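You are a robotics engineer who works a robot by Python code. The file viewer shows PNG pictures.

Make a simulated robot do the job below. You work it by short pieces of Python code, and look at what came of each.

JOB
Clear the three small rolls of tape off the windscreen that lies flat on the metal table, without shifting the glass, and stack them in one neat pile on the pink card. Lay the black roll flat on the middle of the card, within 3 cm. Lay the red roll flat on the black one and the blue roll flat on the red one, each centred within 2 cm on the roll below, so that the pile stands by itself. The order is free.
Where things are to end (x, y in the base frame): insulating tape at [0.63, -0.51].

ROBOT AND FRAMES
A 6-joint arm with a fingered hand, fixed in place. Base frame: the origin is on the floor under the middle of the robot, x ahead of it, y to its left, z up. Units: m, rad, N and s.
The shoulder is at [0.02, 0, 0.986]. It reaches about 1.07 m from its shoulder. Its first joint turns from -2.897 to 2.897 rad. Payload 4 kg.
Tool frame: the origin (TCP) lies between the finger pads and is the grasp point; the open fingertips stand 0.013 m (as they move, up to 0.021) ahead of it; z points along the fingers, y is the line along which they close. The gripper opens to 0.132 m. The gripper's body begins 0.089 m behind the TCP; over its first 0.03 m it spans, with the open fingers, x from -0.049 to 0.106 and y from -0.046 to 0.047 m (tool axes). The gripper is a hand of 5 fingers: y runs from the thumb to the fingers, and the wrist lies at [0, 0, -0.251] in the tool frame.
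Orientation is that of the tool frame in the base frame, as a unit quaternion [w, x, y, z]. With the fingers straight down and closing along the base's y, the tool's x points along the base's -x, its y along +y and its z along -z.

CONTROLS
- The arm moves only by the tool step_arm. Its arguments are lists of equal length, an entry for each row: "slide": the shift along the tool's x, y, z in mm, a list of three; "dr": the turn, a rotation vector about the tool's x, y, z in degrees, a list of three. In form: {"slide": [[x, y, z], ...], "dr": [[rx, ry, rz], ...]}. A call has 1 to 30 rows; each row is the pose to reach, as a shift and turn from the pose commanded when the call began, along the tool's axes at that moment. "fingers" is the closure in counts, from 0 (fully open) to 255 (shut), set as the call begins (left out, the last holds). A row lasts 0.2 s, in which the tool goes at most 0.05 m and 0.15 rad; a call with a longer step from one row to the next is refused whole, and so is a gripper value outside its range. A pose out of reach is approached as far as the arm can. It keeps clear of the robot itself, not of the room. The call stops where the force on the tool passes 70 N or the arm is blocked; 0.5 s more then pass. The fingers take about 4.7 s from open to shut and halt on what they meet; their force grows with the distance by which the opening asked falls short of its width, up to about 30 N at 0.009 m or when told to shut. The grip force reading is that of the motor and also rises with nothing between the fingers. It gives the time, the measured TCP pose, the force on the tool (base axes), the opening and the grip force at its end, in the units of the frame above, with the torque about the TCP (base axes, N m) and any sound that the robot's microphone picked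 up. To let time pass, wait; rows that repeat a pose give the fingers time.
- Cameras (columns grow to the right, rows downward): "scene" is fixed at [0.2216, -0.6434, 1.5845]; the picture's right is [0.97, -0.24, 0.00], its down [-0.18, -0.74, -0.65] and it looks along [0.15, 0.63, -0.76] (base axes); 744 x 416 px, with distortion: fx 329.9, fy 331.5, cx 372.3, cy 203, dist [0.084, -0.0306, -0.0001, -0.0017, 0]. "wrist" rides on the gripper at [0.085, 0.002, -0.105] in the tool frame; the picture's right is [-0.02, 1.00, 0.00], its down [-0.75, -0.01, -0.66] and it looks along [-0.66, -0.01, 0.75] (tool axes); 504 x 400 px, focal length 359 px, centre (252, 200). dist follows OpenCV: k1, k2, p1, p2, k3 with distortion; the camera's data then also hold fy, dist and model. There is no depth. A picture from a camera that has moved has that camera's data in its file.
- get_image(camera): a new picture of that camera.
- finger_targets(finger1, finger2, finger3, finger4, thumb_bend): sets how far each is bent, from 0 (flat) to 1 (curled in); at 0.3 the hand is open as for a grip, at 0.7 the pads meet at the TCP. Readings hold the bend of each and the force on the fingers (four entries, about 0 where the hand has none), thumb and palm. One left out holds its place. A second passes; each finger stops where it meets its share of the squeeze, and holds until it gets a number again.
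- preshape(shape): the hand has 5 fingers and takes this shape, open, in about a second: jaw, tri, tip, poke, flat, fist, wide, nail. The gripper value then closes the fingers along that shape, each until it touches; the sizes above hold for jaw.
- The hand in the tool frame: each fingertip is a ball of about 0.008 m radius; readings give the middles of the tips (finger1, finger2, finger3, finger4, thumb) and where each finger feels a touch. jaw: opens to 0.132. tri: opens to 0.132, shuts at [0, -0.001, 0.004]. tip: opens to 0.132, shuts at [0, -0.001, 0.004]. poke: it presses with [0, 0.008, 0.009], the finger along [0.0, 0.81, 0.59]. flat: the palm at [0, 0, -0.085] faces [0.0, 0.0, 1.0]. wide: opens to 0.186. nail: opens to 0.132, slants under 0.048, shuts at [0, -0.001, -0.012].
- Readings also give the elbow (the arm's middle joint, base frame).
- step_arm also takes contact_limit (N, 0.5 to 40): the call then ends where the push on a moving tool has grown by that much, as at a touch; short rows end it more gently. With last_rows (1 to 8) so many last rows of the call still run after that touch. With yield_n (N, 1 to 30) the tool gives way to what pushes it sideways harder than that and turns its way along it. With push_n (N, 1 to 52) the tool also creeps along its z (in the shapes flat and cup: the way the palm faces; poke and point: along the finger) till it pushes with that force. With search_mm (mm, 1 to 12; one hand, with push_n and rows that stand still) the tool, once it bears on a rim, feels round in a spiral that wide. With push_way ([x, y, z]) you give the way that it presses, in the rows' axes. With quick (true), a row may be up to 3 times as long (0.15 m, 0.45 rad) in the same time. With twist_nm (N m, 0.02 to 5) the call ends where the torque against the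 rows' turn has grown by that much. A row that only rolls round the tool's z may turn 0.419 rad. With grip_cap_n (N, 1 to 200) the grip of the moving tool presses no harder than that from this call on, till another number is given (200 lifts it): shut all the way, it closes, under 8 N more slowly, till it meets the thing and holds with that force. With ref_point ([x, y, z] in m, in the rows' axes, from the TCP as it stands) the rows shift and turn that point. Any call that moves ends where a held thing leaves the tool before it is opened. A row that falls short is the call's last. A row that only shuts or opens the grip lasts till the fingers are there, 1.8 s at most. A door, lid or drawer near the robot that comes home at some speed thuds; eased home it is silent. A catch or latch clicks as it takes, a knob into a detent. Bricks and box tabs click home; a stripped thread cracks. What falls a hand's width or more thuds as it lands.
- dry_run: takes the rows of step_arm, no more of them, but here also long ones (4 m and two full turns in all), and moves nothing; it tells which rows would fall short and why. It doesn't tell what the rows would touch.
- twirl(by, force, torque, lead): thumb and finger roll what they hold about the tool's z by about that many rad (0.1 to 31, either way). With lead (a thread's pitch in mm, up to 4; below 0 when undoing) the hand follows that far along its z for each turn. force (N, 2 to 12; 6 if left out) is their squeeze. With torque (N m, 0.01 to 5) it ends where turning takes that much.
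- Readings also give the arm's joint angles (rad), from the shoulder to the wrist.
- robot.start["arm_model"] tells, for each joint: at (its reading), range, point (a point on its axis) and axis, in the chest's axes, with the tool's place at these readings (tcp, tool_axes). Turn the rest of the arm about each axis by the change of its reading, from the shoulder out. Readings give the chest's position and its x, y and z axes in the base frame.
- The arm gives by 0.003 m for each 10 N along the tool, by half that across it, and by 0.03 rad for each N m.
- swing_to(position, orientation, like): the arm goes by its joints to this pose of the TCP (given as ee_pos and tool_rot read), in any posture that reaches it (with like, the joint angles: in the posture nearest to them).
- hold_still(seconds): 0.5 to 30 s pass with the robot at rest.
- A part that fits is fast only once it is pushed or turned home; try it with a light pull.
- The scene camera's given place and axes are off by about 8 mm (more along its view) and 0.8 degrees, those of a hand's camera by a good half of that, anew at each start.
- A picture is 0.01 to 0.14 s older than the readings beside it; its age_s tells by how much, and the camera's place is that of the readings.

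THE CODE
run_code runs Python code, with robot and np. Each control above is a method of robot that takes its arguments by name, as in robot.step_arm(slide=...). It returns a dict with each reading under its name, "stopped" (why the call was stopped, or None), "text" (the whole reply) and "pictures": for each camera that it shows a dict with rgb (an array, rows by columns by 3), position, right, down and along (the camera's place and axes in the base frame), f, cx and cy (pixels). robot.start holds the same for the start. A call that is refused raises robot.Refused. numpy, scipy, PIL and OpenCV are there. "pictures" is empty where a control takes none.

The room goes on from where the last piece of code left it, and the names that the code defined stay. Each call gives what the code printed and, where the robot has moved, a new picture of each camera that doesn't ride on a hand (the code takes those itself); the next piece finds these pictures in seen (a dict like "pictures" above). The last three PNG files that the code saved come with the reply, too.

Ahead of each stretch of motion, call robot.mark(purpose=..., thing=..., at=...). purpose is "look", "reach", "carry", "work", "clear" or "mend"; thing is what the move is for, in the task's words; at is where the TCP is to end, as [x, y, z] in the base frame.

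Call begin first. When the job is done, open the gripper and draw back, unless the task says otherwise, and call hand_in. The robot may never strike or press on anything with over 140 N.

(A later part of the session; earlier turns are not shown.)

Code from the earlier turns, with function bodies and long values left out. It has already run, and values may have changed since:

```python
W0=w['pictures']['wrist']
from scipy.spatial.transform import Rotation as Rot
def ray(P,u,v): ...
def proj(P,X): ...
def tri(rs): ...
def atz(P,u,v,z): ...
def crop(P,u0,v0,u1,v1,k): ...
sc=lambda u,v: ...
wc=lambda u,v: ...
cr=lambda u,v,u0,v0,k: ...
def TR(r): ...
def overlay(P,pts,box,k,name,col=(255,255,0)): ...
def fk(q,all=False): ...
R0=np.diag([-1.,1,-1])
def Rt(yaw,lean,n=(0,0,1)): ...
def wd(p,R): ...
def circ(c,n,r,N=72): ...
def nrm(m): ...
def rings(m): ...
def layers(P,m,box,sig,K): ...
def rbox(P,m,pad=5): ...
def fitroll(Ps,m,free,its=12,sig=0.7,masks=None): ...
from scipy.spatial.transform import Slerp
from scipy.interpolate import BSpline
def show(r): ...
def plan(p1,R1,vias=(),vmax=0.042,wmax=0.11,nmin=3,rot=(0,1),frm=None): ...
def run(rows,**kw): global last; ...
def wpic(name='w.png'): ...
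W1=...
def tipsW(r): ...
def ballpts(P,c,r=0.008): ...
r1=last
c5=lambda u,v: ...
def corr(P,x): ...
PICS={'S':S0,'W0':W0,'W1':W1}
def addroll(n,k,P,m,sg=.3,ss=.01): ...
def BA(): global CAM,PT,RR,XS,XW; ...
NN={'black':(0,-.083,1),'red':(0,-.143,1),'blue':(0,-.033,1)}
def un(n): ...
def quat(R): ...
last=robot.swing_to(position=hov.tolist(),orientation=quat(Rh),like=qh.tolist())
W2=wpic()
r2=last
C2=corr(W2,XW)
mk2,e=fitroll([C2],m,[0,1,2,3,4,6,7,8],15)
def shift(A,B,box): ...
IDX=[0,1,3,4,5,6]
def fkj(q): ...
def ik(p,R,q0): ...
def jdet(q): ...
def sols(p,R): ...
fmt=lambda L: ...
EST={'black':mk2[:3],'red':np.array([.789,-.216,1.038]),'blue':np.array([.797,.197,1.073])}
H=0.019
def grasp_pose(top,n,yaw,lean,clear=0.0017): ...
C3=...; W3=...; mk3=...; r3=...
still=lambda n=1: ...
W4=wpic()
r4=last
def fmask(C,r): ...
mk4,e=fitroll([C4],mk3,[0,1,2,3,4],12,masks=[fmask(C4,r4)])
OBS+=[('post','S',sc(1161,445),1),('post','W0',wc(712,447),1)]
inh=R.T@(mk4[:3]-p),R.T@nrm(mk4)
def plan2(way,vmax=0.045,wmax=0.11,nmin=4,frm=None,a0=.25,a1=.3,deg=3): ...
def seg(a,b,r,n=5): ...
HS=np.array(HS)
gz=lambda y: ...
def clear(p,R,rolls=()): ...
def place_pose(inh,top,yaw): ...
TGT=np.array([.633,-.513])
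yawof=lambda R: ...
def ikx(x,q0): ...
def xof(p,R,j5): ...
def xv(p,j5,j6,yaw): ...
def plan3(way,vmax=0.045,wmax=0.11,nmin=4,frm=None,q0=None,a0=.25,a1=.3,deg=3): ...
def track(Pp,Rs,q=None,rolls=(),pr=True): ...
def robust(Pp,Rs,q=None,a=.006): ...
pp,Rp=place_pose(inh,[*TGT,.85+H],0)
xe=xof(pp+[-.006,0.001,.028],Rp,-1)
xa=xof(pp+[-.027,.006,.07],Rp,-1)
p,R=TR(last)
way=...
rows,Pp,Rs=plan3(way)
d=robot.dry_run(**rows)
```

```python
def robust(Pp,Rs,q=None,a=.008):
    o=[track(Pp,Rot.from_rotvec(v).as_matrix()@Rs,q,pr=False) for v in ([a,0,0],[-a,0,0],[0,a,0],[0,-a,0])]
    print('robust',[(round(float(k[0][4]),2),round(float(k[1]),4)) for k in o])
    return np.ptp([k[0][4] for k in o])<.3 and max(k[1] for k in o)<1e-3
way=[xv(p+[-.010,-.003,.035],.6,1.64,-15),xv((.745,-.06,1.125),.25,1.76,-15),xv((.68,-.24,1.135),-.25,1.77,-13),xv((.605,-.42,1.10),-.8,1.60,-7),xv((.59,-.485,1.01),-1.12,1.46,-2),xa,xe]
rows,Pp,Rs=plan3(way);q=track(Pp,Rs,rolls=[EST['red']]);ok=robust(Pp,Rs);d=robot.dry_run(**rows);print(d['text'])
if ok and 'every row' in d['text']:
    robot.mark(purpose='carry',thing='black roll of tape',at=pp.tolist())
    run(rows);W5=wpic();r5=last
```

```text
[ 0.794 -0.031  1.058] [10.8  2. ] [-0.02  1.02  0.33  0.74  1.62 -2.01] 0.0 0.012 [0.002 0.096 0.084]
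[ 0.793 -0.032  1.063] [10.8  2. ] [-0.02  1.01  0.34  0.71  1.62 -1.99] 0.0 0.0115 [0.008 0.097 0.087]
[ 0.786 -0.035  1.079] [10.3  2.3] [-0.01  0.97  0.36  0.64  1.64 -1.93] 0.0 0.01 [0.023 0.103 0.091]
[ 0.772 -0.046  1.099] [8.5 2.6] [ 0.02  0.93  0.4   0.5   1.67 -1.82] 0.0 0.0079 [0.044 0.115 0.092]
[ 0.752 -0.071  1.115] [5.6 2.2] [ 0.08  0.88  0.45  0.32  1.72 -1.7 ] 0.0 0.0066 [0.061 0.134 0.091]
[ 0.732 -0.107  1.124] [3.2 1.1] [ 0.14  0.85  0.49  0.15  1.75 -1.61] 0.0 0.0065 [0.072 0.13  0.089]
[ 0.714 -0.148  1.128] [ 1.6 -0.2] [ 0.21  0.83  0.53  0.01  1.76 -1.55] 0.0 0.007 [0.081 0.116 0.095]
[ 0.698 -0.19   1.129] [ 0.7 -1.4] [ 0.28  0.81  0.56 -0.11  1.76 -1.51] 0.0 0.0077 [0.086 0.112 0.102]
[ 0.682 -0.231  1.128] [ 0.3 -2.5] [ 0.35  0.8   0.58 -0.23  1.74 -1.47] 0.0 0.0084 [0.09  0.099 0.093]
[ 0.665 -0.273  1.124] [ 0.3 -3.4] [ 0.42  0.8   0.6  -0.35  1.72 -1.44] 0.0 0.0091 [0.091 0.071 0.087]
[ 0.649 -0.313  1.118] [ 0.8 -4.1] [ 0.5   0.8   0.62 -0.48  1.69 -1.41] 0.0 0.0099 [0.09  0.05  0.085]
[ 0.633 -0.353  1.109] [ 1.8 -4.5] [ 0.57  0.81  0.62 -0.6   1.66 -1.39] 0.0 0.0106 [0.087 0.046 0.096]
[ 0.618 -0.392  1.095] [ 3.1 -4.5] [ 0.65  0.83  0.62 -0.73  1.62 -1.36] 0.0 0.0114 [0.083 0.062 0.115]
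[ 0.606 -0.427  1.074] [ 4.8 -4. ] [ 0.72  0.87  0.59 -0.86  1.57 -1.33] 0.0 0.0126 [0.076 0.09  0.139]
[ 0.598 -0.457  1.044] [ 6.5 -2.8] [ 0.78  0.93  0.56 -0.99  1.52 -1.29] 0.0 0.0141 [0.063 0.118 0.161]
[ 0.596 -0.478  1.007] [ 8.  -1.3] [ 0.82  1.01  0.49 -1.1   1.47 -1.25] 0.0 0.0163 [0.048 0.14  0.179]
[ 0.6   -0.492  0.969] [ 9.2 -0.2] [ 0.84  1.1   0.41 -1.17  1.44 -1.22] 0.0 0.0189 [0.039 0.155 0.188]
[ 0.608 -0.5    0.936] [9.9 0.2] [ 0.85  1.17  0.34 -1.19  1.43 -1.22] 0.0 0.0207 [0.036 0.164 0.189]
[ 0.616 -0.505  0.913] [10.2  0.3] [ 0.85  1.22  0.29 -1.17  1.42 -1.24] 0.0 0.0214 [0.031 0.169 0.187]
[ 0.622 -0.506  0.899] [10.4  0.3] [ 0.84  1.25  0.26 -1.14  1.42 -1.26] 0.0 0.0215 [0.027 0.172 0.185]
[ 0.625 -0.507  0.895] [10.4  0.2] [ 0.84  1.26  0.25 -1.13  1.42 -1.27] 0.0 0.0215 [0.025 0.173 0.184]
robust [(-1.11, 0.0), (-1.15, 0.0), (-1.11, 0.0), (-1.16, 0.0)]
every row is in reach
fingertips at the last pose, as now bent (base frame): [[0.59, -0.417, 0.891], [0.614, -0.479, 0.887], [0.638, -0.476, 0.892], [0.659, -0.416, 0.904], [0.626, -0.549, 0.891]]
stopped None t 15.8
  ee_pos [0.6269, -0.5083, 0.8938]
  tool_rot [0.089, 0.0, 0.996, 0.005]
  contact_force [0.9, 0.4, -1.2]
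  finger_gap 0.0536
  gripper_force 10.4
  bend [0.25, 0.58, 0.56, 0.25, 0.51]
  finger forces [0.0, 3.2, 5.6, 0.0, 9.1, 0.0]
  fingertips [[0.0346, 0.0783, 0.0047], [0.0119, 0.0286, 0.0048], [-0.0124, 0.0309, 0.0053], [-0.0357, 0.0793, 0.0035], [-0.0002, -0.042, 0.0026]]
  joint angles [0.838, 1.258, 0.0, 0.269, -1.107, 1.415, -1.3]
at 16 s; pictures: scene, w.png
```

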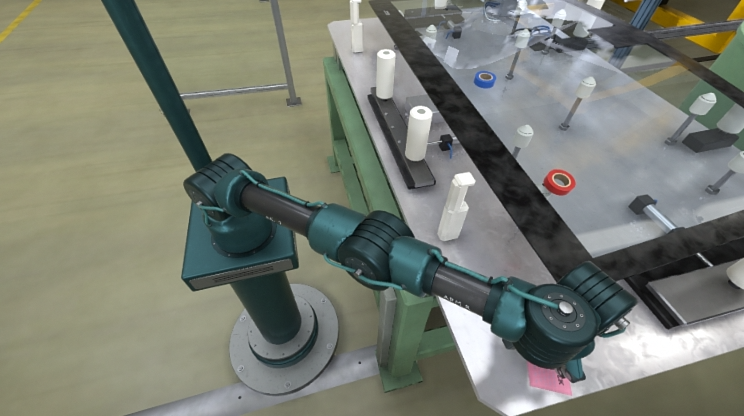

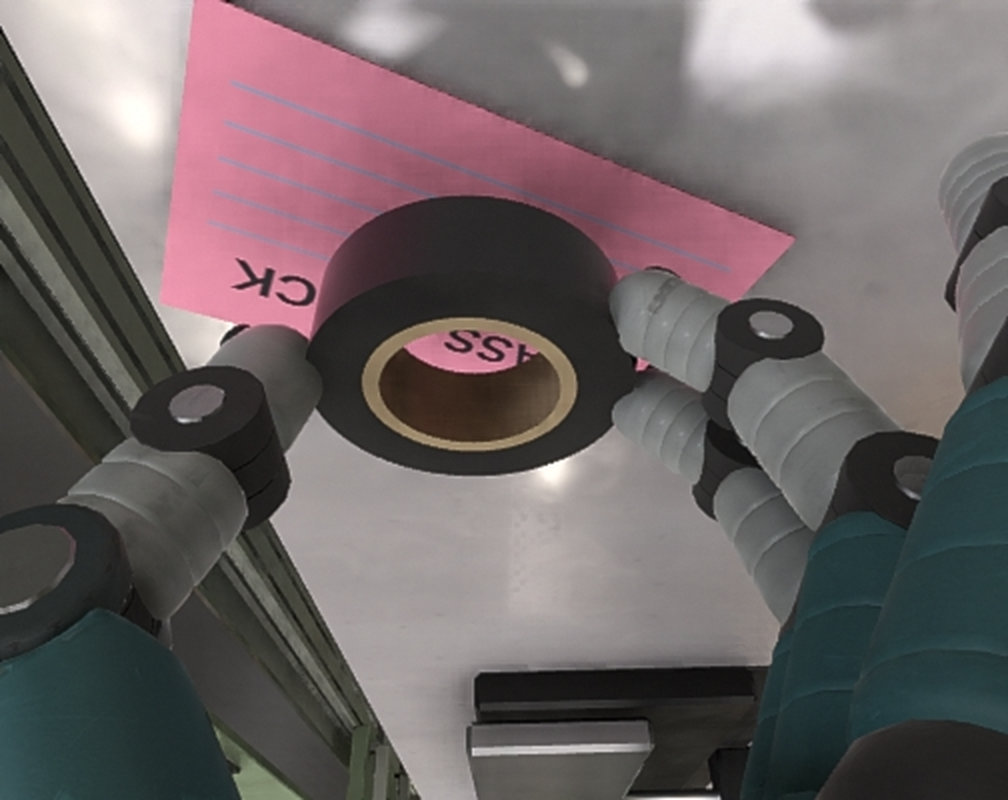

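```python
g=robot.get_image(camera='wrist');print(g['text'])
C5=corr(W5,XW)
p,R=TR(r5);print('cam in tool',R.T@(W5['position']-p))
PICS['W5']=W5
OBS+=[('c1','W5',wc(796,239),.7),('c3','W5',wc(160.5,302),.7),('c4','W5',wc(194,-12),1.2)]
BA();card=np.mean([PT['c%d'%i] for i in (1,2,3,4)],0);print('card',card)
print([np.linalg.norm(PT['c%d'%i]-PT['c%d'%(i%4+1)]) for i in (1,2,3,4)])
C5=corr(W5,XW)
m=mk4.copy();m[:3]=R@inh[0]+p;n=R@inh[1];m[3:5]=n[:2]/n[2]
mk5,e=fitroll([C5],m,[0,1,2,3,4],10,masks=[fmask(C5,r5)]);print(mk5,e,m)
```

```text
taken
cam in tool [ 0.0867  0.003  -0.1049]
XS [-0.0005 -0.0036  0.004   0.0071  0.0212  0.0019] XW [ 0.0003  0.0001  0.001  -0.0024  0.0054  0.0018] R 0.030371937221338092 0.00021766948533107365 rms 0.390881343074355 1.925840364719199
black [ 0.7984 -0.0034  1.0609] [0.0015 0.0007 0.0015]
black2 [ 0.7967 -0.0325  1.0594] [0.0013 0.0008 0.0012]
blue [0.8047 0.2052 1.0679] [0.01   0.014  0.0089]
c1 [ 0.6274 -0.4412  0.8557] [0.0017 0.0012 0.0019]
c2 [ 0.6957 -0.4725  0.8559] [0.0029 0.0014 0.0036]
c3 [ 0.642  -0.5877  0.8555] [0.0022 0.0015 0.0024]
c4 [ 0.5724 -0.5545  0.8572] [0.0017 0.0014 0.0031]
glassin [ 0.767  -0.3896  0.9874] [0.0029 0.0013 0.0028]
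nA [1.1467 0.1562 0.8571] [0.0118 0.0061 0.0093]
nB [ 1.4342 -0.0038  0.86  ] [0.0082 0.0027 0.0045]
nC [ 1.369  -0.2177  0.8609] [0.0057 0.0022 0.0036]
nD [ 0.8537 -0.0028  0.8235] [0.0209 0.0023 0.0412]
post [ 0.5541 -0.1883  1.0714] [0.0042 0.0026 0.0047]
red [ 0.7933 -0.2134  1.0353] [0.0024 0.0015 0.0023]
tA [1.1488 0.1574 1.0416] [0.0093 0.005  0.0048]
tB [ 1.4354 -0.003   1.0353] [0.0089 0.0036 0.0042]
card [ 0.6344 -0.514   0.8561]
[np.float64(0.07510062769303211), np.float64(0.12705088751971902), np.float64(0.07710782901776257), np.float64(0.12592925758910511)]
[ 0.6276 -0.5127  0.8967  0.0146 -0.0081  0.03    0.0198  0.0168  0.0185] 7.106905154847916 [ 0.6293 -0.5133  0.8961  0.0033 -0.0058  0.03    0.0198  0.0168  0.0185]
at 16 s; pictures: none, as the robot has not moved
```

```python
def mountavg():
    ts=[];Rs_=[]
    for P,r in [(W0,robot.start),(W1,r1),(W2,r2),(W3,r3),(W4,r4)]:
        p,R=TR(r);ts.append(R.T@(P['position']-p));Rs_.append(R.T@np.array([P['right'],P['down'],P['along']]).T)
    return np.mean(ts,0),Rot.from_matrix(Rs_).mean().as_matrix()
MT,MR=mountavg();print(MT,MR.T)
def pose_cam(P):
    R=Rot.from_matrix(np.array([P['right'],P['down'],P['along']]).T@MR.T).as_matrix();return P['position']-R@MT,R
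def now(): return pose_cam(robot.get_image(camera='wrist')['pictures']['wrist'])
def lower_rows(p1,R1,over=0.005,frm=None):
    p0,Rc=frm
    D=p0[2]-p1[2];hs=[];h=D
    while h>-over:
        h-=min(0.0048,max(0.001,0.4*(h-0.001)),0.003+0.002*len(hs));hs.append(h)
    hs=np.array(hs);g=np.clip((D-hs)/(D-0.004),0,1);g=np.sin(g*np.pi/2)
    Pp=p0+np.outer(g,p1-p0);Pp[:,2]=p1[2]+hs
    Rs=Slerp([0,1],Rot.from_matrix([Rc,R1]))(g)
    return dict(slide=((Pp-p0)@Rc*1000).round(2).tolist(),dr=np.degrees((Rot.from_matrix(Rc).inv()*Rs).as_rotvec()).round(3).tolist()),Pp,Rs.as_matrix()
cur=now();print(cur[0],cur[1]@inh[1])
TGT=np.array([.633,-.513])
pp,Rp=place_pose(inh,[*TGT,.856+H+.001],0)
Rp=Rot.from_rotvec(np.array([.91,.41,0])*0.028).as_matrix()@Rp;pp=np.r_[TGT,.856+H+.001]-Rp@inh[0]
rows,Pp,Rs=lower_rows(pp,Rp,frm=cur);print(len(Pp),track(Pp,Rs,pr=False),clear(Pp[-1],Rs[-1]))
robot.mark(purpose='carry',thing='black roll of tape',at=pp.tolist())
run(rows,contact_limit=2.5);print(last['text'])
W6=wpic();r6=last;C6=corr(W6,XW);p,R=pose_cam(W6)
m=mk4.copy();m[:3]=R@inh[0]+p;n=R@inh[1];m[3:5]=n[:2]/n[2]
mk6,e=fitroll([C6],m,[0,1,2,3,4],10,masks=[fmask(C6,r6)]);print(mk6,e,m)
```

```text
[ 0.0855  0.0013 -0.1043] [[-0.0191  0.9998 -0.0009]
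 [-0.7525 -0.0149 -0.6584]
 [-0.6583 -0.0119  0.7527]]
[ 0.6258 -0.5069  0.8944] [ 0.0011 -0.0045  1.    ]
14 (array([ 0.8313,  1.2901,  0.    ,  0.2732, -1.0394,  1.4022, -1.3594]), np.float64(8.191519136637872e-07)) [0.024 0.175]
stopped stopped in row 11: the force on the tool changed by as much as was asked; the commanded pose now lies on the row's line, as far along as the tool got t 18.4
  ee_pos [0.6303, -0.5085, 0.8739]
  tool_rot [0.086, 0.0, 0.996, 0.013]
  contact_force [-0.3, -0.8, 0.9]
  finger_gap 0.0537
  gripper_force 9.8
  bend [0.25, 0.58, 0.56, 0.25, 0.51]
  finger forces [0.0, 3.1, 6.0, 0.1, 9.4, 0.0]
  fingertips [[0.0346, 0.0783, 0.0047], [0.0119, 0.0286, 0.0048], [-0.0124, 0.0309, 0.0053], [-0.0357, 0.0793, 0.0035], [-0.0002, -0.042, 0.0026]]
  joint angles [0.833, 1.281, 0.0, 0.278, -1.045, 1.401, -1.356]
clock: 18.4
ee_pos: [0.6303, -0.5085, 0.8739]
tool_rot: [0.086, 0.0, 0.996, 0.013]
contact_force: [-0.3, -0.8, 0.9]
ft_torque: [-0.05, -0.03, -0.01]
finger_gap: 0.0537
gripper_force: 9.8
shape: tri
bend: [0.25, 0.58, 0.56, 0.25, 0.51]
finger forces: [0.0, 3.1, 6.0, 0.1, 9.4, 0.0]
fingertips: [[0.0346, 0.0783, 0.0047], [0.0119, 0.0286, 0.0048], [-0.0124, 0.0309, 0.0053], [-0.0357, 0.0793, 0.0035], [-0.0002, -0.042, 0.0026]]
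touch: [-, [0.0089, 0.0231, 0.0049], [-0.0106, 0.0246, 0.0057], -, [0.0002, -0.0344, 0.0038]]
joint angles: [0.833, 1.281, 0.0, 0.278, -1.045, 1.401, -1.356]
elbow: [0.3228, -0.3311, 1.078]
joints allow a turn about the tool's z of: [4.363, -1.571]
chest position: [0.0003, 0.0007, 0.9863]
chest axes: [[1.0, 0.0, 0.0], [0.0, 1.0, 0.0], [0.0, 0.0, 1.0]]
stopped in row 11: the force on the tool changed by as much as was asked; the commanded pose now lies on the row's line, as far along as the tool got
[ 0.6332 -0.5147  0.8762  0.0076 -0.0205  0.03    0.0198  0.0168  0.0185] 6.008889901693242 [ 0.6341 -0.5141  0.8758  0.0073 -0.021   0.03    0.0198  0.0168  0.0185]
at 18 s; pictures: scene, w.png
```

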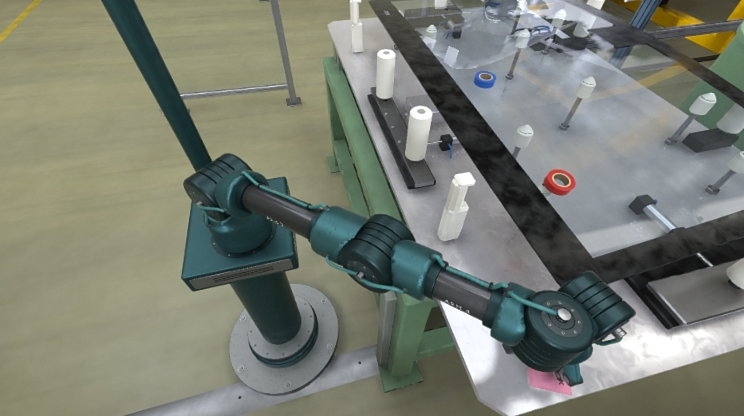

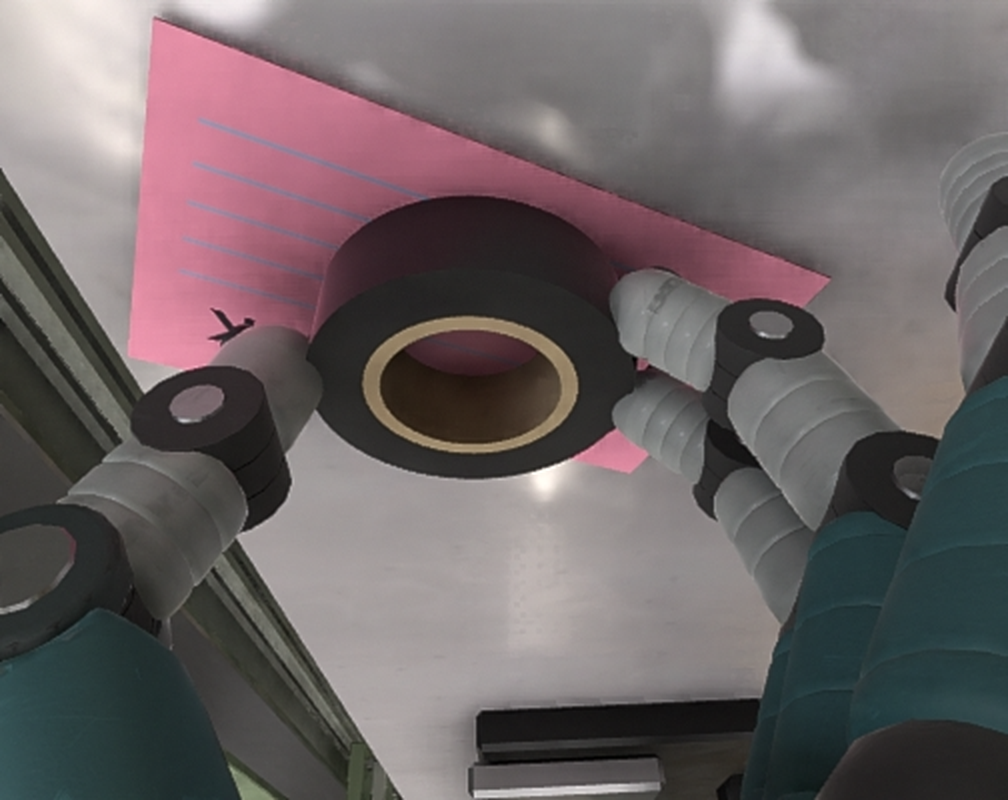

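```python
robot.mark(purpose='clear',thing='black roll of tape',at=last['ee_pos'])
run(still(),fingers=80)
W7=wpic();r7=last;C7=corr(W7,XW)
mk7,e=fitroll([C7],mk6,[0,1,2,3,4],10);print(mk7,e)
EST['red']=np.array([.792,-.214,1.036]);EST['blue']=np.array([.800,.200,1.071])
for n,yaws,ls in [('red',(-30,-35,-40,-45,-50),(15,16,17,18)),('blue',(15,10,5,0,-5),(14,15,16,17,18))]:
    for l in ls:
        for y in yaws:
            p,R,_=grasp_pose(EST[n],NN[n],y,l,.0012);print(n,l,y,fmt(sols(p,R)))
```

```text
stopped None t 20.2
  ee_pos [0.6303, -0.5083, 0.8737]
  tool_rot [0.087, 0.0, 0.996, 0.014]
  contact_force [0.0, 0.8, -0.1]
  finger_gap 0.0913
  gripper_force 0.0
  bend [0.02, 0.43, 0.43, 0.02, 0.42]
  finger forces [0.1, 0.0, 0.0, 0.0, 0.0, 0.0]
  fingertips [[0.035, 0.1021, -0.0114], [0.0113, 0.0532, 0.005], [-0.012, 0.0528, 0.0059], [-0.0348, 0.1014, -0.0123], [0.0001, -0.0559, 0.0038]]
  joint angles [0.834, 1.279, 0.0, 0.281, -1.044, 1.4, -1.358]
[ 0.6334 -0.5141  0.8752 -0.002   0.0054  0.03    0.0198  0.0168  0.0185] 6.330343381619788
red 15 -30 J4 0.13 J5 0.62 J7 -1.87 d 0.008
red 15 -35 J4 0.19 J5 0.59 J7 -1.75 d 0.008
red 15 -40 J4 0.26 J5 0.53 J7 -1.61 d 0.007
red 15 -45 J4 0.40 J5 -0.34 J7 -0.74 d 0.002 | J4 0.48 J5 -0.10 J7 -0.95 d -0.002 | J4 0.34 J5 0.41 J7 -1.41 d 0.004
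red 15 -50 J4 0.31 J5 -0.32 J7 -0.66 d 0.003
red 16 -30 J4 0.14 J5 0.71 J7 -1.95 d 0.010
red 16 -35 J4 0.43 J5 -0.57 J7 -0.72 d 0.005 | J4 0.57 J5 -0.30 J7 -0.96 d -0.005 | J4 0.20 J5 0.68 J7 -1.83 d 0.010
red 16 -40 J4 0.38 J5 -0.56 J7 -0.63 d 0.006 | J4 0.57 J5 -0.15 J7 -1.00 d -0.006 | J4 0.27 J5 0.62 J7 -1.69 d 0.009
red 16 -45 J4 0.33 J5 -0.53 J7 -0.57 d 0.006 | J4 0.54 J5 0.03 J7 -1.06 d -0.005 | J4 0.35 J5 0.52 J7 -1.50 d 0.006
red 16 -50 J4 0.27 J5 -0.47 J7 -0.53 d 0.006
red 17 -30 J4 0.39 J5 -0.73 J7 -0.66 d 0.009 | J4 0.64 J5 -0.31 J7 -1.05 d -0.009 | J4 0.14 J5 0.79 J7 -2.02 d 0.013
red 17 -35 J4 0.35 J5 -0.72 J7 -0.57 d 0.010 | J4 0.64 J5 -0.19 J7 -1.06 d -0.010 | J4 0.20 J5 0.76 J7 -1.91 d 0.012
red 17 -40 J4 0.32 J5 -0.69 J7 -0.51 d 0.010 | J4 0.63 J5 -0.07 J7 -1.07 d -0.009 | J4 0.26 J5 0.71 J7 -1.77 d 0.011
red 17 -45 J4 0.28 J5 -0.64 J7 -0.46 d 0.009 | J4 0.59 J5 0.08 J7 -1.11 d -0.007 | J4 0.34 J5 0.61 J7 -1.59 d 0.008
red 17 -50 J4 0.23 J5 -0.57 J7 -0.44 d 0.008
red 18 -30 J4 0.33 J5 -0.85 J7 -0.55 d 0.013 | J4 0.70 J5 -0.23 J7 -1.11 d -0.014 | J4 0.14 J5 0.86 J7 -2.09 d 0.014
red 18 -35 J4 0.30 J5 -0.82 J7 -0.48 d 0.013 | J4 0.70 J5 -0.13 J7 -1.11 d -0.013 | J4 0.19 J5 0.84 J7 -1.97 d 0.014
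red 18 -40 J4 0.27 J5 -0.78 J7 -0.42 d 0.013 | J4 0.67 J5 -0.02 J7 -1.11 d -0.012 | J4 0.26 J5 0.79 J7 -1.83 d 0.013
red 18 -45 J4 0.24 J5 -0.73 J7 -0.38 d 0.011 | J4 0.63 J5 0.12 J7 -1.14 d -0.009 | J4 0.33 J5 0.70 J7 -1.66 d 0.010
red 18 -50 J4 0.20 J5 -0.65 J7 -0.36 d 0.010 | J4 0.51 J5 0.42 J7 -1.31 d -0.000
blue 14 15 J4 0.18 J5 0.41 J7 -1.95 d 0.004
blue 14 10 J4 0.28 J5 0.39 J7 -1.84 d 0.004
blue 14 5 J4 0.30 J5 -0.35 J7 -1.09 d 0.003
blue 14 0 J4 0.19 J5 -0.34 J7 -1.01 d 0.003
blue 14 -5 
blue 15 15 J4 0.19 J5 0.53 J7 -2.06 d 0.006
blue 15 10 J4 0.35 J5 -0.47 J7 -1.08 d 0.004 | J4 0.51 J5 -0.11 J7 -1.40 d -0.004 | J4 0.27 J5 0.52 J7 -1.96 d 0.006
blue 15 5 J4 0.27 J5 -0.50 J7 -0.95 d 0.006 | J4 0.50 J5 0.12 J7 -1.51 d -0.003 | J4 0.36 J5 0.44 J7 -1.80 d 0.004
blue 15 0 J4 0.19 J5 -0.48 J7 -0.88 d 0.005
blue 15 -5 
blue 16 15 J4 0.39 J5 -0.56 J7 -1.09 d 0.005 | J4 0.56 J5 -0.25 J7 -1.37 d -0.005 | J4 0.18 J5 0.64 J7 -2.16 d 0.009
blue 16 10 J4 0.31 J5 -0.61 J7 -0.95 d 0.008 | J4 0.58 J5 -0.07 J7 -1.43 d -0.007 | J4 0.25 J5 0.63 J7 -2.06 d 0.009
blue 16 5 J4 0.24 J5 -0.61 J7 -0.85 d 0.009 | J4 0.57 J5 0.10 J7 -1.49 d -0.006 | J4 0.33 J5 0.59 J7 -1.93 d 0.007
blue 16 0 J4 0.18 J5 -0.59 J7 -0.78 d 0.008
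blue 16 -5 J4 0.09 J5 -0.51 J7 -0.76 d 0.005
blue 17 15 J4 0.33 J5 -0.70 J7 -0.96 d 0.009 | J4 0.62 J5 -0.19 J7 -1.42 d -0.009 | J4 0.17 J5 0.73 J7 -2.24 d 0.011
blue 17 10 J4 0.27 J5 -0.72 J7 -0.85 d 0.011 | J4 0.64 J5 -0.05 J7 -1.45 d -0.010 | J4 0.23 J5 0.72 J7 -2.14 d 0.011
blue 17 5 J4 0.21 J5 -0.71 J7 -0.76 d 0.011 | J4 0.62 J5 0.09 J7 -1.48 d -0.010 | J4 0.29 J5 0.70 J7 -2.02 d 0.010
blue 17 0 J4 0.16 J5 -0.68 J7 -0.70 d 0.010 | J4 0.58 J5 0.27 J7 -1.54 d -0.006 | J4 0.38 J5 0.62 J7 -1.86 d 0.006
blue 17 -5 J4 0.09 J5 -0.61 J7 -0.67 d 0.007
blue 18 15 J4 0.28 J5 -0.80 J7 -0.87 d 0.012 | J4 0.68 J5 -0.15 J7 -1.45 d -0.013 | J4 0.15 J5 0.80 J7 -2.31 d 0.013
blue 18 10 J4 0.23 J5 -0.80 J7 -0.77 d 0.013 | J4 0.68 J5 -0.03 J7 -1.46 d -0.014 | J4 0.20 J5 0.81 J7 -2.22 d 0.013
blue 18 5 J4 0.18 J5 -0.79 J7 -0.69 d 0.013 | J4 0.67 J5 0.09 J7 -1.48 d -0.013 | J4 0.26 J5 0.79 J7 -2.11 d 0.012
blue 18 0 J4 0.13 J5 -0.75 J7 -0.63 d 0.012 | J4 0.64 J5 0.23 J7 -1.51 d -0.010 | J4 0.34 J5 0.74 J7 -1.97 d 0.010
blue 18 -5 J4 0.07 J5 -0.69 J7 -0.60 d 0.009 | J4 0.53 J5 0.50 J7 -1.65 d -0.001 | J4 0.49 J5 0.55 J7 -1.70 d 0.001
at 20 s; pictures: scene, w.png
```

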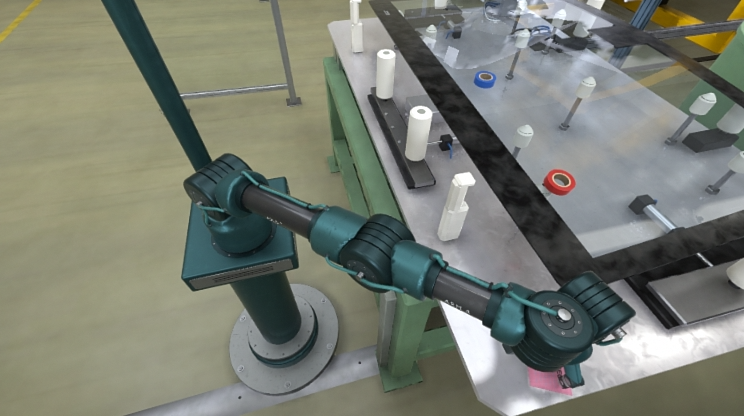

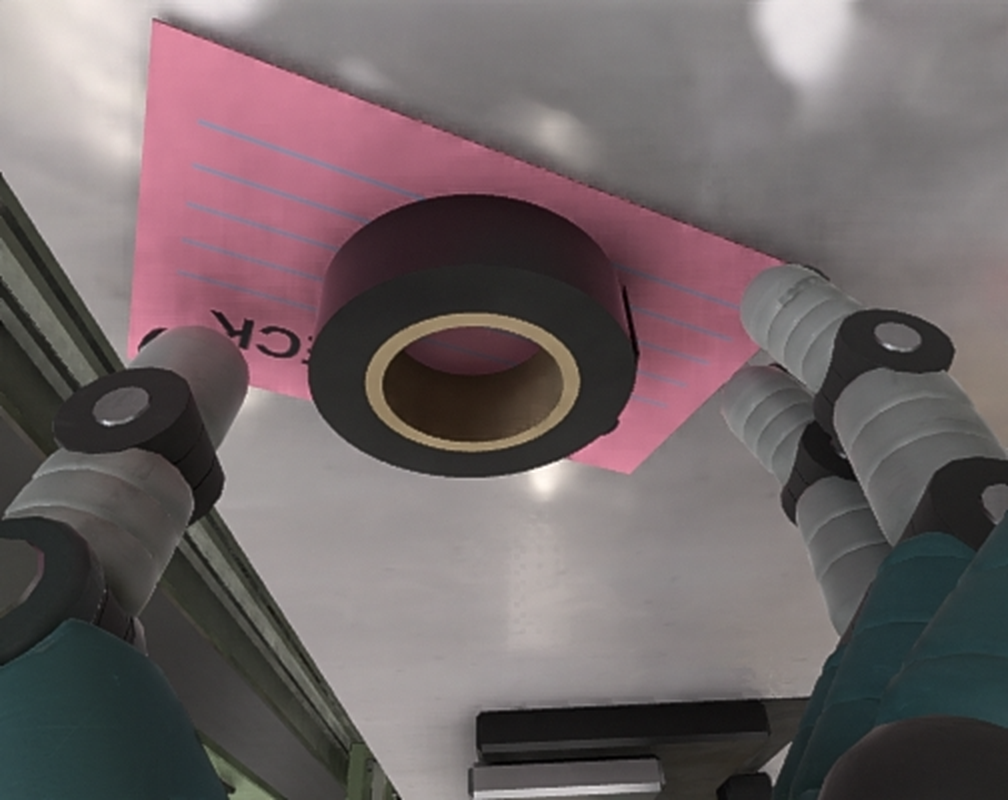

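```python
nr=un((-.003,-.143,1));GP=np.array([-.001,-0.002,0.0052])
pg,Rg,hr=grasp_pose(EST['red'],nr,-43,16.5,.0015)
fw=np.cross(Rg[:,1],nr)
hov=pg+nr*0.034-fw*0.016
xh=xof(hov,Rg,-.6);print(xh)
cur=now();p=cur[0]
way=[xv(p+[-.006,0,.04],-1.1,1.42,0),xv((.595,-.495,1.0),-1.12,1.46,-3),xv((.62,-.43,1.10),-.85,1.57,-15),xv((.71,-.28,1.125),-.68,1.60,-35),xv(hov+[-.014,-.012,.028],xh[3],xh[4]+.02,-42),xh]
rows,Pp,Rs=plan3(way,frm=cur);q=track(Pp,Rs,rolls=[EST['red'],mk7[:3]]);ok=robust(Pp,Rs);d=robot.dry_run(**rows);print(d['text'])
```

```text
[ 0.7798 -0.2047  1.0703 -0.5025  1.5444 -0.7555]
[ 0.632 -0.509  0.873] [10.   1.5] [ 0.83  1.28  0.28 -1.02  1.4  -1.38] 0.0 0.0183 [0.021 0.176 0.186 0.012]
[ 0.631 -0.509  0.88 ] [10.1  1.2] [ 0.83  1.27  0.28 -1.04  1.4  -1.36] 0.0 0.0186 [0.021 0.176 0.186 0.012]
[ 0.626 -0.508  0.902] [10.2  0.5] [ 0.83  1.24  0.3  -1.07  1.41 -1.33] 0.0 0.0191 [0.023 0.174 0.187 0.021]
[ 0.618 -0.503  0.936] [10.  -0.4] [ 0.84  1.17  0.34 -1.09  1.43 -1.29] 0.0 0.0188 [0.024 0.168 0.188 0.051]
[ 0.609 -0.494  0.976] [ 9.3 -1.4] [ 0.83  1.09  0.41 -1.09  1.46 -1.26] 0.0 0.0175 [0.026 0.157 0.185 0.09 ]
[ 0.606 -0.479  1.015] [ 8.6 -2.7] [ 0.81  1.01  0.47 -1.04  1.48 -1.23] 0.0 0.016 [0.039 0.141 0.173 0.129]
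[ 0.611 -0.458  1.05 ] [ 8.  -4.2] [ 0.77  0.95  0.5  -0.97  1.52 -1.2 ] 0.0 0.0145 [0.058 0.121 0.154 0.165]
[ 0.623 -0.431  1.078] [ 7.8 -5.3] [ 0.72  0.9   0.52 -0.9   1.55 -1.14] 0.0 0.0133 [0.076 0.101 0.13  0.193]
[ 0.64  -0.399  1.096] [ 7.9 -5.8] [ 0.66  0.87  0.53 -0.83  1.57 -1.07] 0.0 0.0124 [0.087 0.089 0.107 0.213]
[ 0.66  -0.365  1.107] [ 8.3 -6. ] [ 0.6   0.86  0.53 -0.78  1.58 -0.98] 0.0 0.0116 [0.083 0.092 0.088 0.23 ]
[ 0.681 -0.331  1.113] [ 8.9 -5.9] [ 0.54  0.85  0.52 -0.73  1.59 -0.89] 0.0 0.0107 [0.083 0.109 0.078 0.247]
[ 0.704 -0.296  1.114] [ 9.7 -5.6] [ 0.48  0.86  0.5  -0.68  1.59 -0.8 ] 0.0 0.0097 [0.082 0.108 0.074 0.265]
[ 0.728 -0.263  1.111] [10.8 -5.1] [ 0.42  0.88  0.47 -0.61  1.58 -0.73] 0.0 0.0084 [0.077 0.107 0.061 0.284]
[ 0.751 -0.235  1.101] [11.7 -4.5] [ 0.37  0.91  0.44 -0.55  1.57 -0.68] 0.0 0.0069 [0.067 0.112 0.053 0.298]
[ 0.768 -0.216  1.087] [12.2 -3.8] [ 0.34  0.94  0.42 -0.52  1.56 -0.65] 0.0 0.006 [0.053 0.117 0.043 0.306]
[ 0.777 -0.207  1.075] [12.2 -3.4] [ 0.32  0.97  0.4  -0.5   1.55 -0.63] 0.0 0.0056 [0.04  0.119 0.035 0.308]
[ 0.78  -0.205  1.07 ] [12.2 -3.2] [ 0.32  0.97  0.4  -0.5   1.54 -0.62] 0.0 0.0055 [0.035 0.119 0.029 0.307]
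robust [(-0.44, 0.0), (-0.54, 0.0), (-0.44, 0.0), (-0.56, 0.0)]
every row is in reach
fingertips at the last pose, as now bent (base frame): [[0.819, -0.105, 1.086], [0.806, -0.157, 1.069], [0.823, -0.174, 1.072], [0.869, -0.153, 1.099], [0.74, -0.244, 1.062]]
at 20 s; pictures: scene
```

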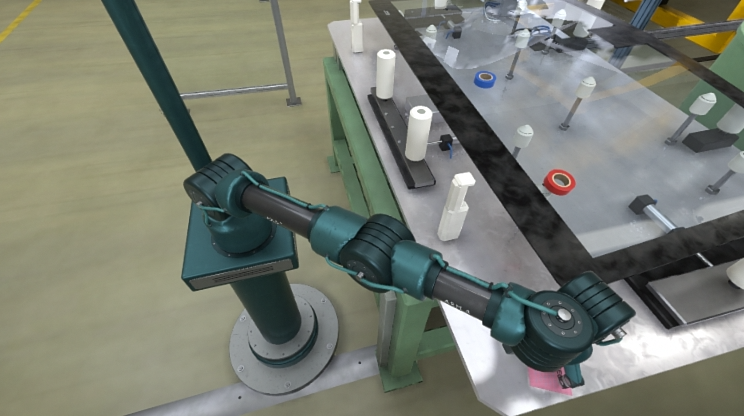

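```python
xh=xv(hov,-.6,1.535,-43)
way=[xv(p+[-.008,0,.04],-1.1,1.42,0),xv((.588,-.495,1.0),-1.12,1.46,-3),xv((.62,-.43,1.10),-.85,1.57,-15),xv((.71,-.28,1.12),-.7,1.59,-35),xv(hov+[-.014,-.012,.028],-.61,1.555,-42),xh]
rows,Pp,Rs=plan3(way,frm=cur);ok=robust(Pp,Rs);d=robot.dry_run(**rows);print(d['text'],np.min([clear(a,b,[EST['red']]) for a,b in zip(Pp,Rs)],0))
DIM=[0.03,0.0198,0.0168,0.0185]
if ok and 'every row' in d['text']:
    robot.mark(purpose='reach',thing='red roll of tape',at=pg.tolist())
    run(rows);W8=wpic();r8=last;C8=corr(W8,XW)
    mr,e=fitroll([C8],[*EST['red'],0,-.143]+DIM,[0,1,2,3,4],20);print(mr,e)
    overlay(C8,np.vstack(rings(mr)),(150,60,360,260),5,'a.png')
```

```text
robust [(-0.56, 0.0), (-0.63, 0.0), (-0.54, 0.0), (-0.65, 0.0)]
every row is in reach
fingertips at the last pose, as now bent (base frame): [[0.819, -0.105, 1.087], [0.806, -0.157, 1.069], [0.823, -0.173, 1.073], [0.868, -0.152, 1.101], [0.74, -0.245, 1.061]] [0.021 0.088 0.029]
stopped None t 23.8
  ee_pos [0.7785, -0.2025, 1.0707]
  tool_rot [0.112, 0.366, 0.924, 0.013]
  contact_force [-0.4, 0.4, -0.4]
  finger_gap 0.0911
  gripper_force 0.0
  bend [0.01, 0.43, 0.42, 0.02, 0.42]
  finger forces [0.0, 0.0, 0.1, 0.1, 0.0, 0.0]
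  fingertips [[0.0349, 0.1028, -0.0127], [0.0113, 0.0532, 0.005], [-0.012, 0.0528, 0.0059], [-0.0348, 0.1014, -0.0123], [0.0001, -0.0559, 0.0038]]
  joint angles [0.328, 0.976, 0.0, 0.391, -0.609, 1.543, -0.532]
[ 0.7921 -0.2119  1.0375 -0.0038 -0.1466  0.03    0.0198  0.0168  0.0185] 7.242579325946726
at 24 s; pictures: scene, w.png, a.png
```

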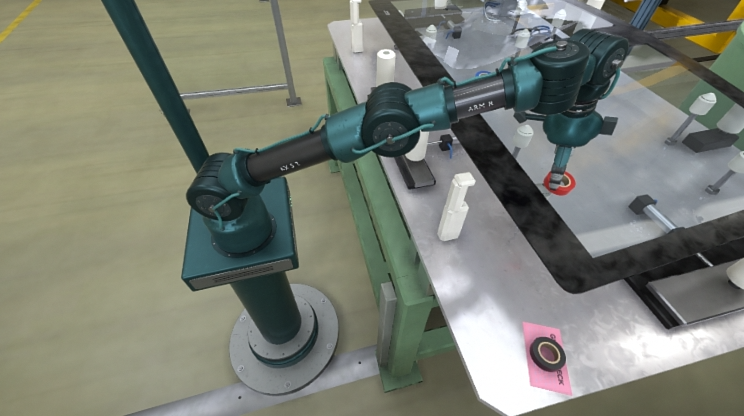

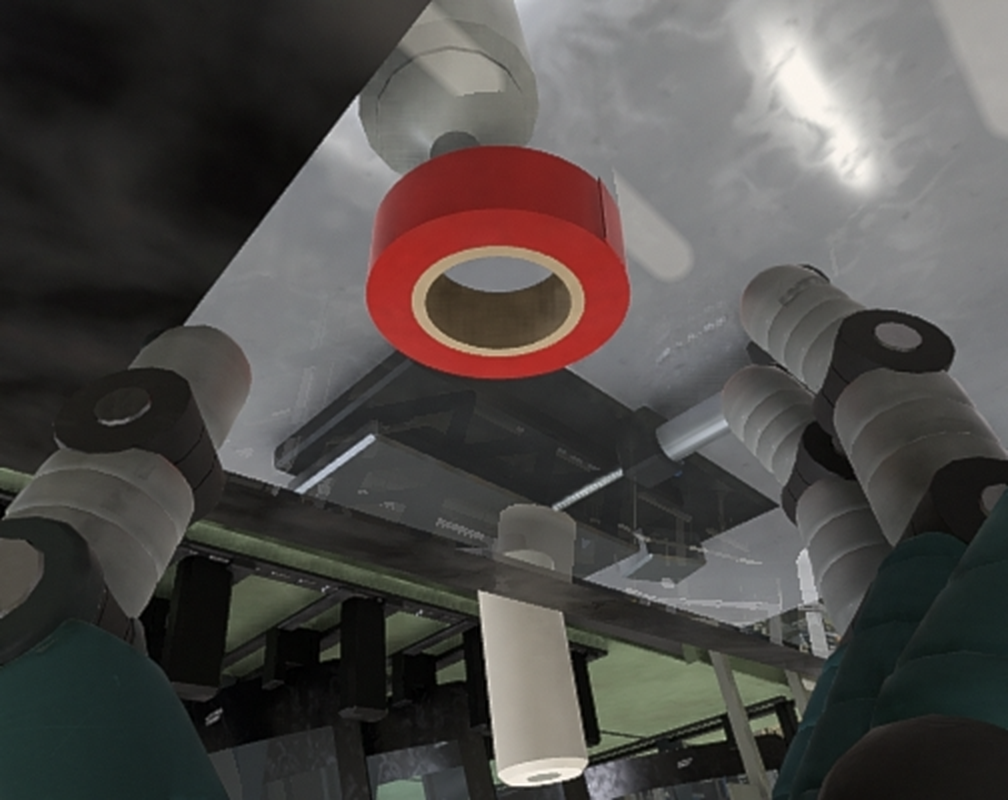

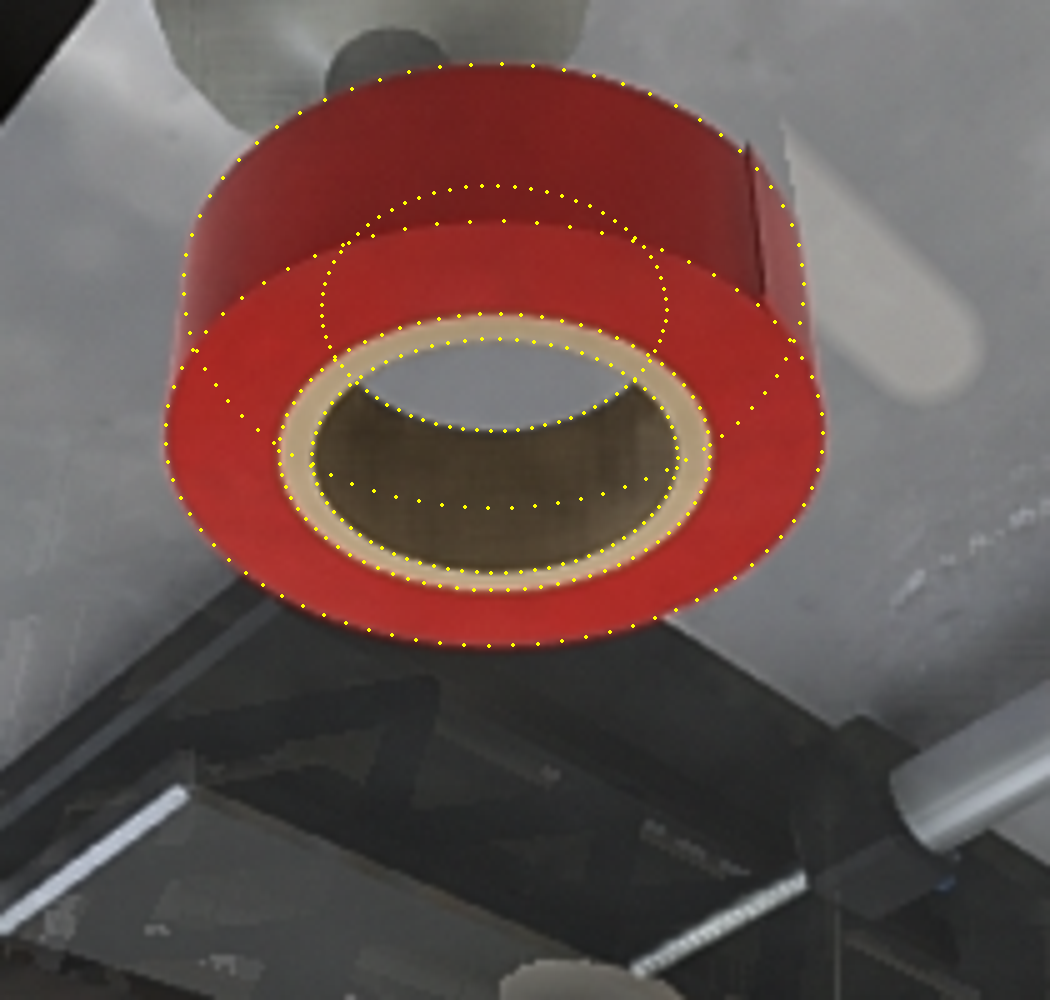

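```python
nr=un((-.003,-.145,1))
pg,Rg,hr=grasp_pose(mr[:3],nr,-43,16.5,.0012)
cur=pose_cam(W8)
rows,Pp,Rs=plan(pg,Rg,vias=[pg+nr*0.015-fw*.004],nmin=6,frm=cur)
track(Pp,Rs);ok=robust(Pp,Rs);d=robot.dry_run(**rows);print(d['text'],pg,hr)
if ok and 'every row' in d['text']:
    robot.mark(purpose='reach',thing='red roll of tape',at=pg.tolist())
    run(rows,contact_limit=3.5)
    W9=wpic();r9=last;C9=corr(W9,XW)
    mr2,e=fitroll([C9],mr,[0,1,2,3,4],12);print(mr2,e)
    p,R=pose_cam(W9);print('roll in tool',R.T@(mr2[:3]-nr*(H-hr)-p),'tip heights',(np.array(last['fingertips'])@R.T+p-mr2[:3])@nr+H)
```

```text
[ 0.779 -0.204  1.07 ] [12.6 -3.2] [ 0.33  0.98  0.39 -0.58  1.54 -0.56] 0.0 0.0071 [0.035 0.117]
[ 0.78  -0.204  1.068] [12.6 -3.2] [ 0.33  0.98  0.39 -0.58  1.54 -0.56] 0.0 0.0071 [0.033 0.117]
[ 0.783 -0.206  1.061] [12.5 -3.2] [ 0.33  1.    0.37 -0.57  1.54 -0.57] 0.0 0.0069 [0.026 0.116]
[ 0.786 -0.207  1.054] [12.4 -3.2] [ 0.33  1.01  0.36 -0.57  1.54 -0.57] 0.0 0.007 [0.019 0.115]
[ 0.789 -0.208  1.046] [12.3 -3.1] [ 0.33  1.03  0.34 -0.58  1.54 -0.56] 0.0 0.0072 [0.012 0.114]
[ 0.791 -0.208  1.039] [12.2 -3.1] [ 0.33  1.05  0.33 -0.59  1.54 -0.54] 0.0 0.0078 [0.005 0.113]
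[ 0.792 -0.209  1.036] [12.2 -3.1] [ 0.33  1.05  0.32 -0.6   1.54 -0.53] 0.0 0.008 [0.002 0.112]
robust [(-0.58, 0.0), (-0.63, 0.0), (-0.55, 0.0), (-0.65, 0.0)]
every row is in reach
fingertips at the last pose, as now bent (base frame): [[0.833, -0.109, 1.053], [0.819, -0.162, 1.035], [0.836, -0.179, 1.039], [0.882, -0.158, 1.066], [0.752, -0.249, 1.027]] [ 0.7917 -0.2085  1.0363] 0.012664987205387857
stopped None t 26.1
  ee_pos [0.7896, -0.208, 1.0364]
  tool_rot [0.112, 0.372, 0.921, 0.013]
  contact_force [0.1, -0.6, -0.8]
  finger_gap 0.0911
  gripper_force 0.1
  bend [0.01, 0.43, 0.42, 0.02, 0.42]
  finger forces [0.0, 0.1, 0.0, 0.1, 0.0, 0.0]
  fingertips [[0.0349, 0.1028, -0.0127], [0.0113, 0.0532, 0.005], [-0.012, 0.0528, 0.0059], [-0.0348, 0.1014, -0.0123], [0.0001, -0.0559, 0.0038]]
  joint angles [0.335, 1.056, 0.0, 0.314, -0.67, 1.541, -0.466]
[ 0.7907 -0.2104  1.0379 -0.0022 -0.1496  0.03    0.0198  0.0168  0.0185] 7.897887703808134
roll in tool [-0.0009 -0.0011  0.0052] tip heights [0.0197 0.0094 0.0153 0.0394 0.0136]
at 26 s; pictures: scene, w.png
```

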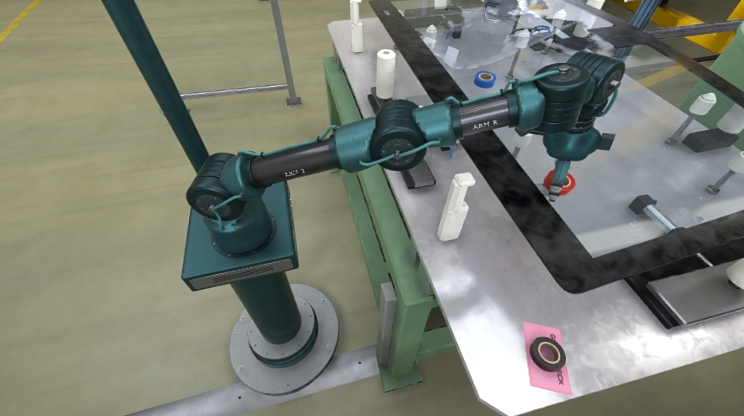

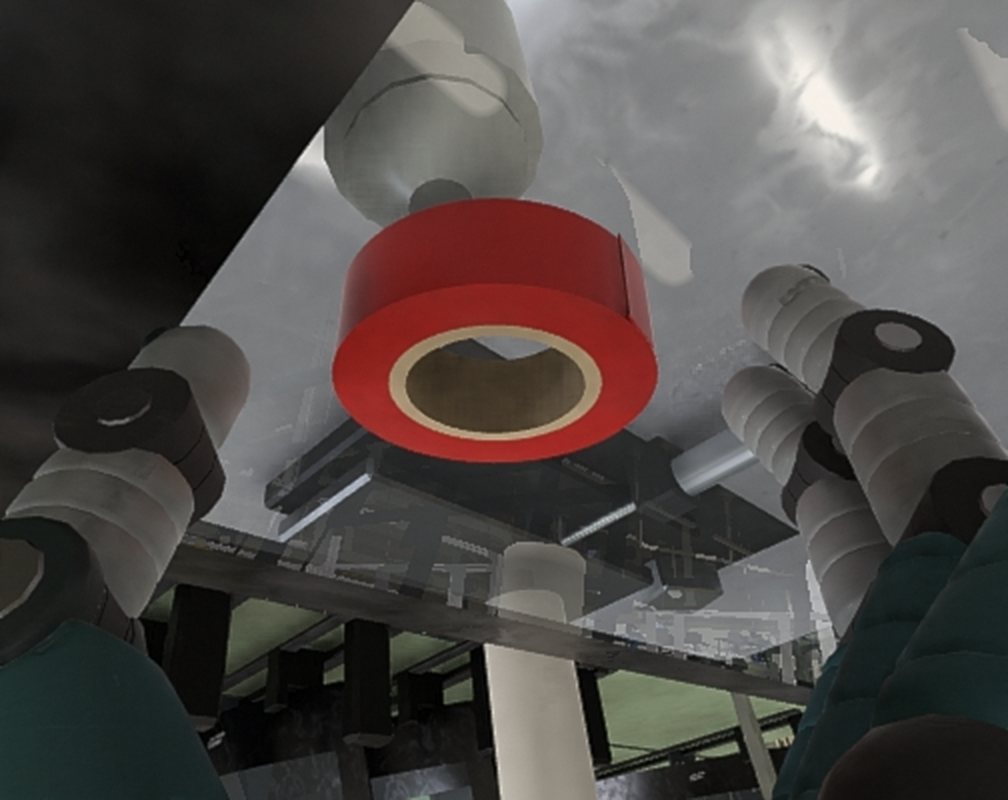

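```python
run(still(),fingers=170,grip_cap_n=10);print(last.get('touch'))
W10=wpic();r10=last;C10=corr(W10,XW)
mr3,e=fitroll([C10],mr2,[0,1,2,3,4],14,masks=[fmask(C10,r10)]);print(mr3,e)
cur=pose_cam(W10);p,R=cur;inr=R.T@(mr3[:3]-p),R.T@nrm(mr3);print(inr,np.degrees(np.arcsin(inr[1][:2])))
pp,Rp=place_pose(inr,mk7[:3]+[0,0,H],3)
xe=xof(pp+[-.005,0.001,.02],Rp,-1);xa=xof(pp+[-.025,.006,.06],Rp,-1);print(xe,xa,fmt(sols(pp,Rp)))
way=[xv(p+nr*.035-fw*.01,-.65,1.55,-43),xv((.72,-.27,1.115),-.72,1.58,-35),xv((.625,-.43,1.10),-.95,1.53,-13),xv((.593,-.49,1.02),-1.22,1.44,0),xa,xe]
rows,Pp,Rs=plan3(way,frm=cur);q=track(Pp,Rs,rolls=[mk7[:3]]);ok=robust(Pp,Rs);d=robot.dry_run(**rows);print(d['text'])
```

```text
stopped None t 28.1
  ee_pos [0.7896, -0.2079, 1.0364]
  tool_rot [0.111, 0.372, 0.921, 0.014]
  contact_force [-0.5, -0.6, -0.5]
  finger_gap 0.053
  gripper_force 10.2
  bend [0.13, 0.57, 0.55, 0.14, 0.52]
  finger forces [0.0, 3.4, 5.6, 0.1, 9.1, 0.0]
  fingertips [[0.0343, 0.091, -0.0032], [0.0112, 0.03, 0.0048], [-0.0115, 0.0329, 0.0058], [-0.0345, 0.0899, -0.0031], [0.0003, -0.0397, 0.0027]]
  joint angles [0.335, 1.056, 0.0, 0.316, -0.668, 1.541, -0.469]
[None, [0.009, 0.0239, 0.0066], [-0.0105, 0.0276, 0.0062], None, [0.0004, -0.0326, 0.0032]]
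[ 0.7887 -0.2128  1.0379 -0.0083 -0.1429  0.03    0.0198  0.0168  0.0185] 7.776887875297332
(array([-0.0031, -0.0043, -0.0013]), array([-0.2819, -0.0002, -0.9594])) [-16.3742  -0.0114]
[ 0.6256 -0.509   0.9121 -1.295   1.3346  0.0524] [ 0.6056 -0.504   0.9521 -1.3895  1.3365  0.0524] J4 0.14 J5 -1.29 J7 -1.19 d 0.026 | J4 0.92 J5 -0.42 J7 -2.05 d -0.037
[ 0.79  -0.208  1.037] [12.3 -3.2] [ 0.33  1.06  0.32 -0.67  1.54 -0.47] 0.0 0.0096 [0.002 0.111 0.29 ]
[ 0.788 -0.208  1.044] [12.6 -3.3] [ 0.33  1.04  0.32 -0.66  1.54 -0.47] 0.0 0.0095 [0.01  0.111 0.293]
[ 0.777 -0.215  1.065] [12.7 -3.8] [ 0.35  1.    0.35 -0.67  1.55 -0.5 ] 0.0 0.0094 [0.031 0.109 0.296]
[ 0.755 -0.237  1.086] [12.1 -4.4] [ 0.38  0.95  0.41 -0.69  1.56 -0.57] 0.0 0.0097 [0.052 0.1   0.287]
[ 0.729 -0.268  1.099] [11.2 -4.9] [ 0.44  0.9   0.46 -0.72  1.56 -0.67] 0.0 0.0104 [0.066 0.096 0.271]
[ 0.704 -0.303  1.105] [10.5 -5.3] [ 0.5   0.88  0.49 -0.77  1.56 -0.77] 0.0 0.0111 [0.073 0.1   0.253]
[ 0.68  -0.339  1.105] [10.  -5.5] [ 0.56  0.87  0.52 -0.82  1.56 -0.87] 0.0 0.0119 [0.077 0.104 0.236]
[ 0.658 -0.375  1.101] [ 9.9 -5.6] [ 0.63  0.87  0.52 -0.88  1.54 -0.96] 0.0 0.0127 [0.081 0.089 0.221]
[ 0.637 -0.41   1.091] [10.  -5.5] [ 0.69  0.89  0.52 -0.95  1.53 -1.05] 0.0 0.0138 [0.087 0.091 0.206]
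[ 0.619 -0.442  1.072] [10.3 -4.9] [ 0.75  0.92  0.5  -1.03  1.5  -1.12] 0.0 0.0152 [0.075 0.109 0.187]
[ 0.606 -0.469  1.043] [11.1 -3.5] [ 0.81  0.97  0.46 -1.14  1.46 -1.16] 0.0 0.0171 [0.061 0.131 0.158]
[ 0.601 -0.488  1.006] [12.6 -1.6] [ 0.85  1.05  0.4  -1.25  1.42 -1.16] 0.0 0.0196 [0.048 0.151 0.12 ]
[ 0.605 -0.499  0.968] [14.7  0.1] [ 0.88  1.14  0.31 -1.32  1.37 -1.15] 0.0 0.0224 [0.04  0.164 0.082]
[ 0.615 -0.505  0.937] [15.9  0.8] [ 0.88  1.22  0.24 -1.33  1.34 -1.16] 0.0 0.0244 [0.039 0.171 0.052]
[ 0.623 -0.508  0.918] [16.3  0.9] [ 0.88  1.26  0.2  -1.31  1.34 -1.18] 0.0 0.0252 [0.034 0.175 0.035]
[ 0.626 -0.509  0.912] [16.4  0.8] [ 0.87  1.27  0.19 -1.3   1.33 -1.19] 0.0 0.0254 [0.032 0.176 0.03 ]
robust [(-1.28, 0.0), (-1.31, 0.0), (-1.28, 0.0), (-1.31, 0.0)]
every row is in reach
fingertips at the last pose, as now bent (base frame): [[0.587, -0.42, 0.904], [0.615, -0.481, 0.903], [0.638, -0.477, 0.91], [0.654, -0.418, 0.924], [0.629, -0.549, 0.908]]
at 28 s; pictures: scene, w.png
```

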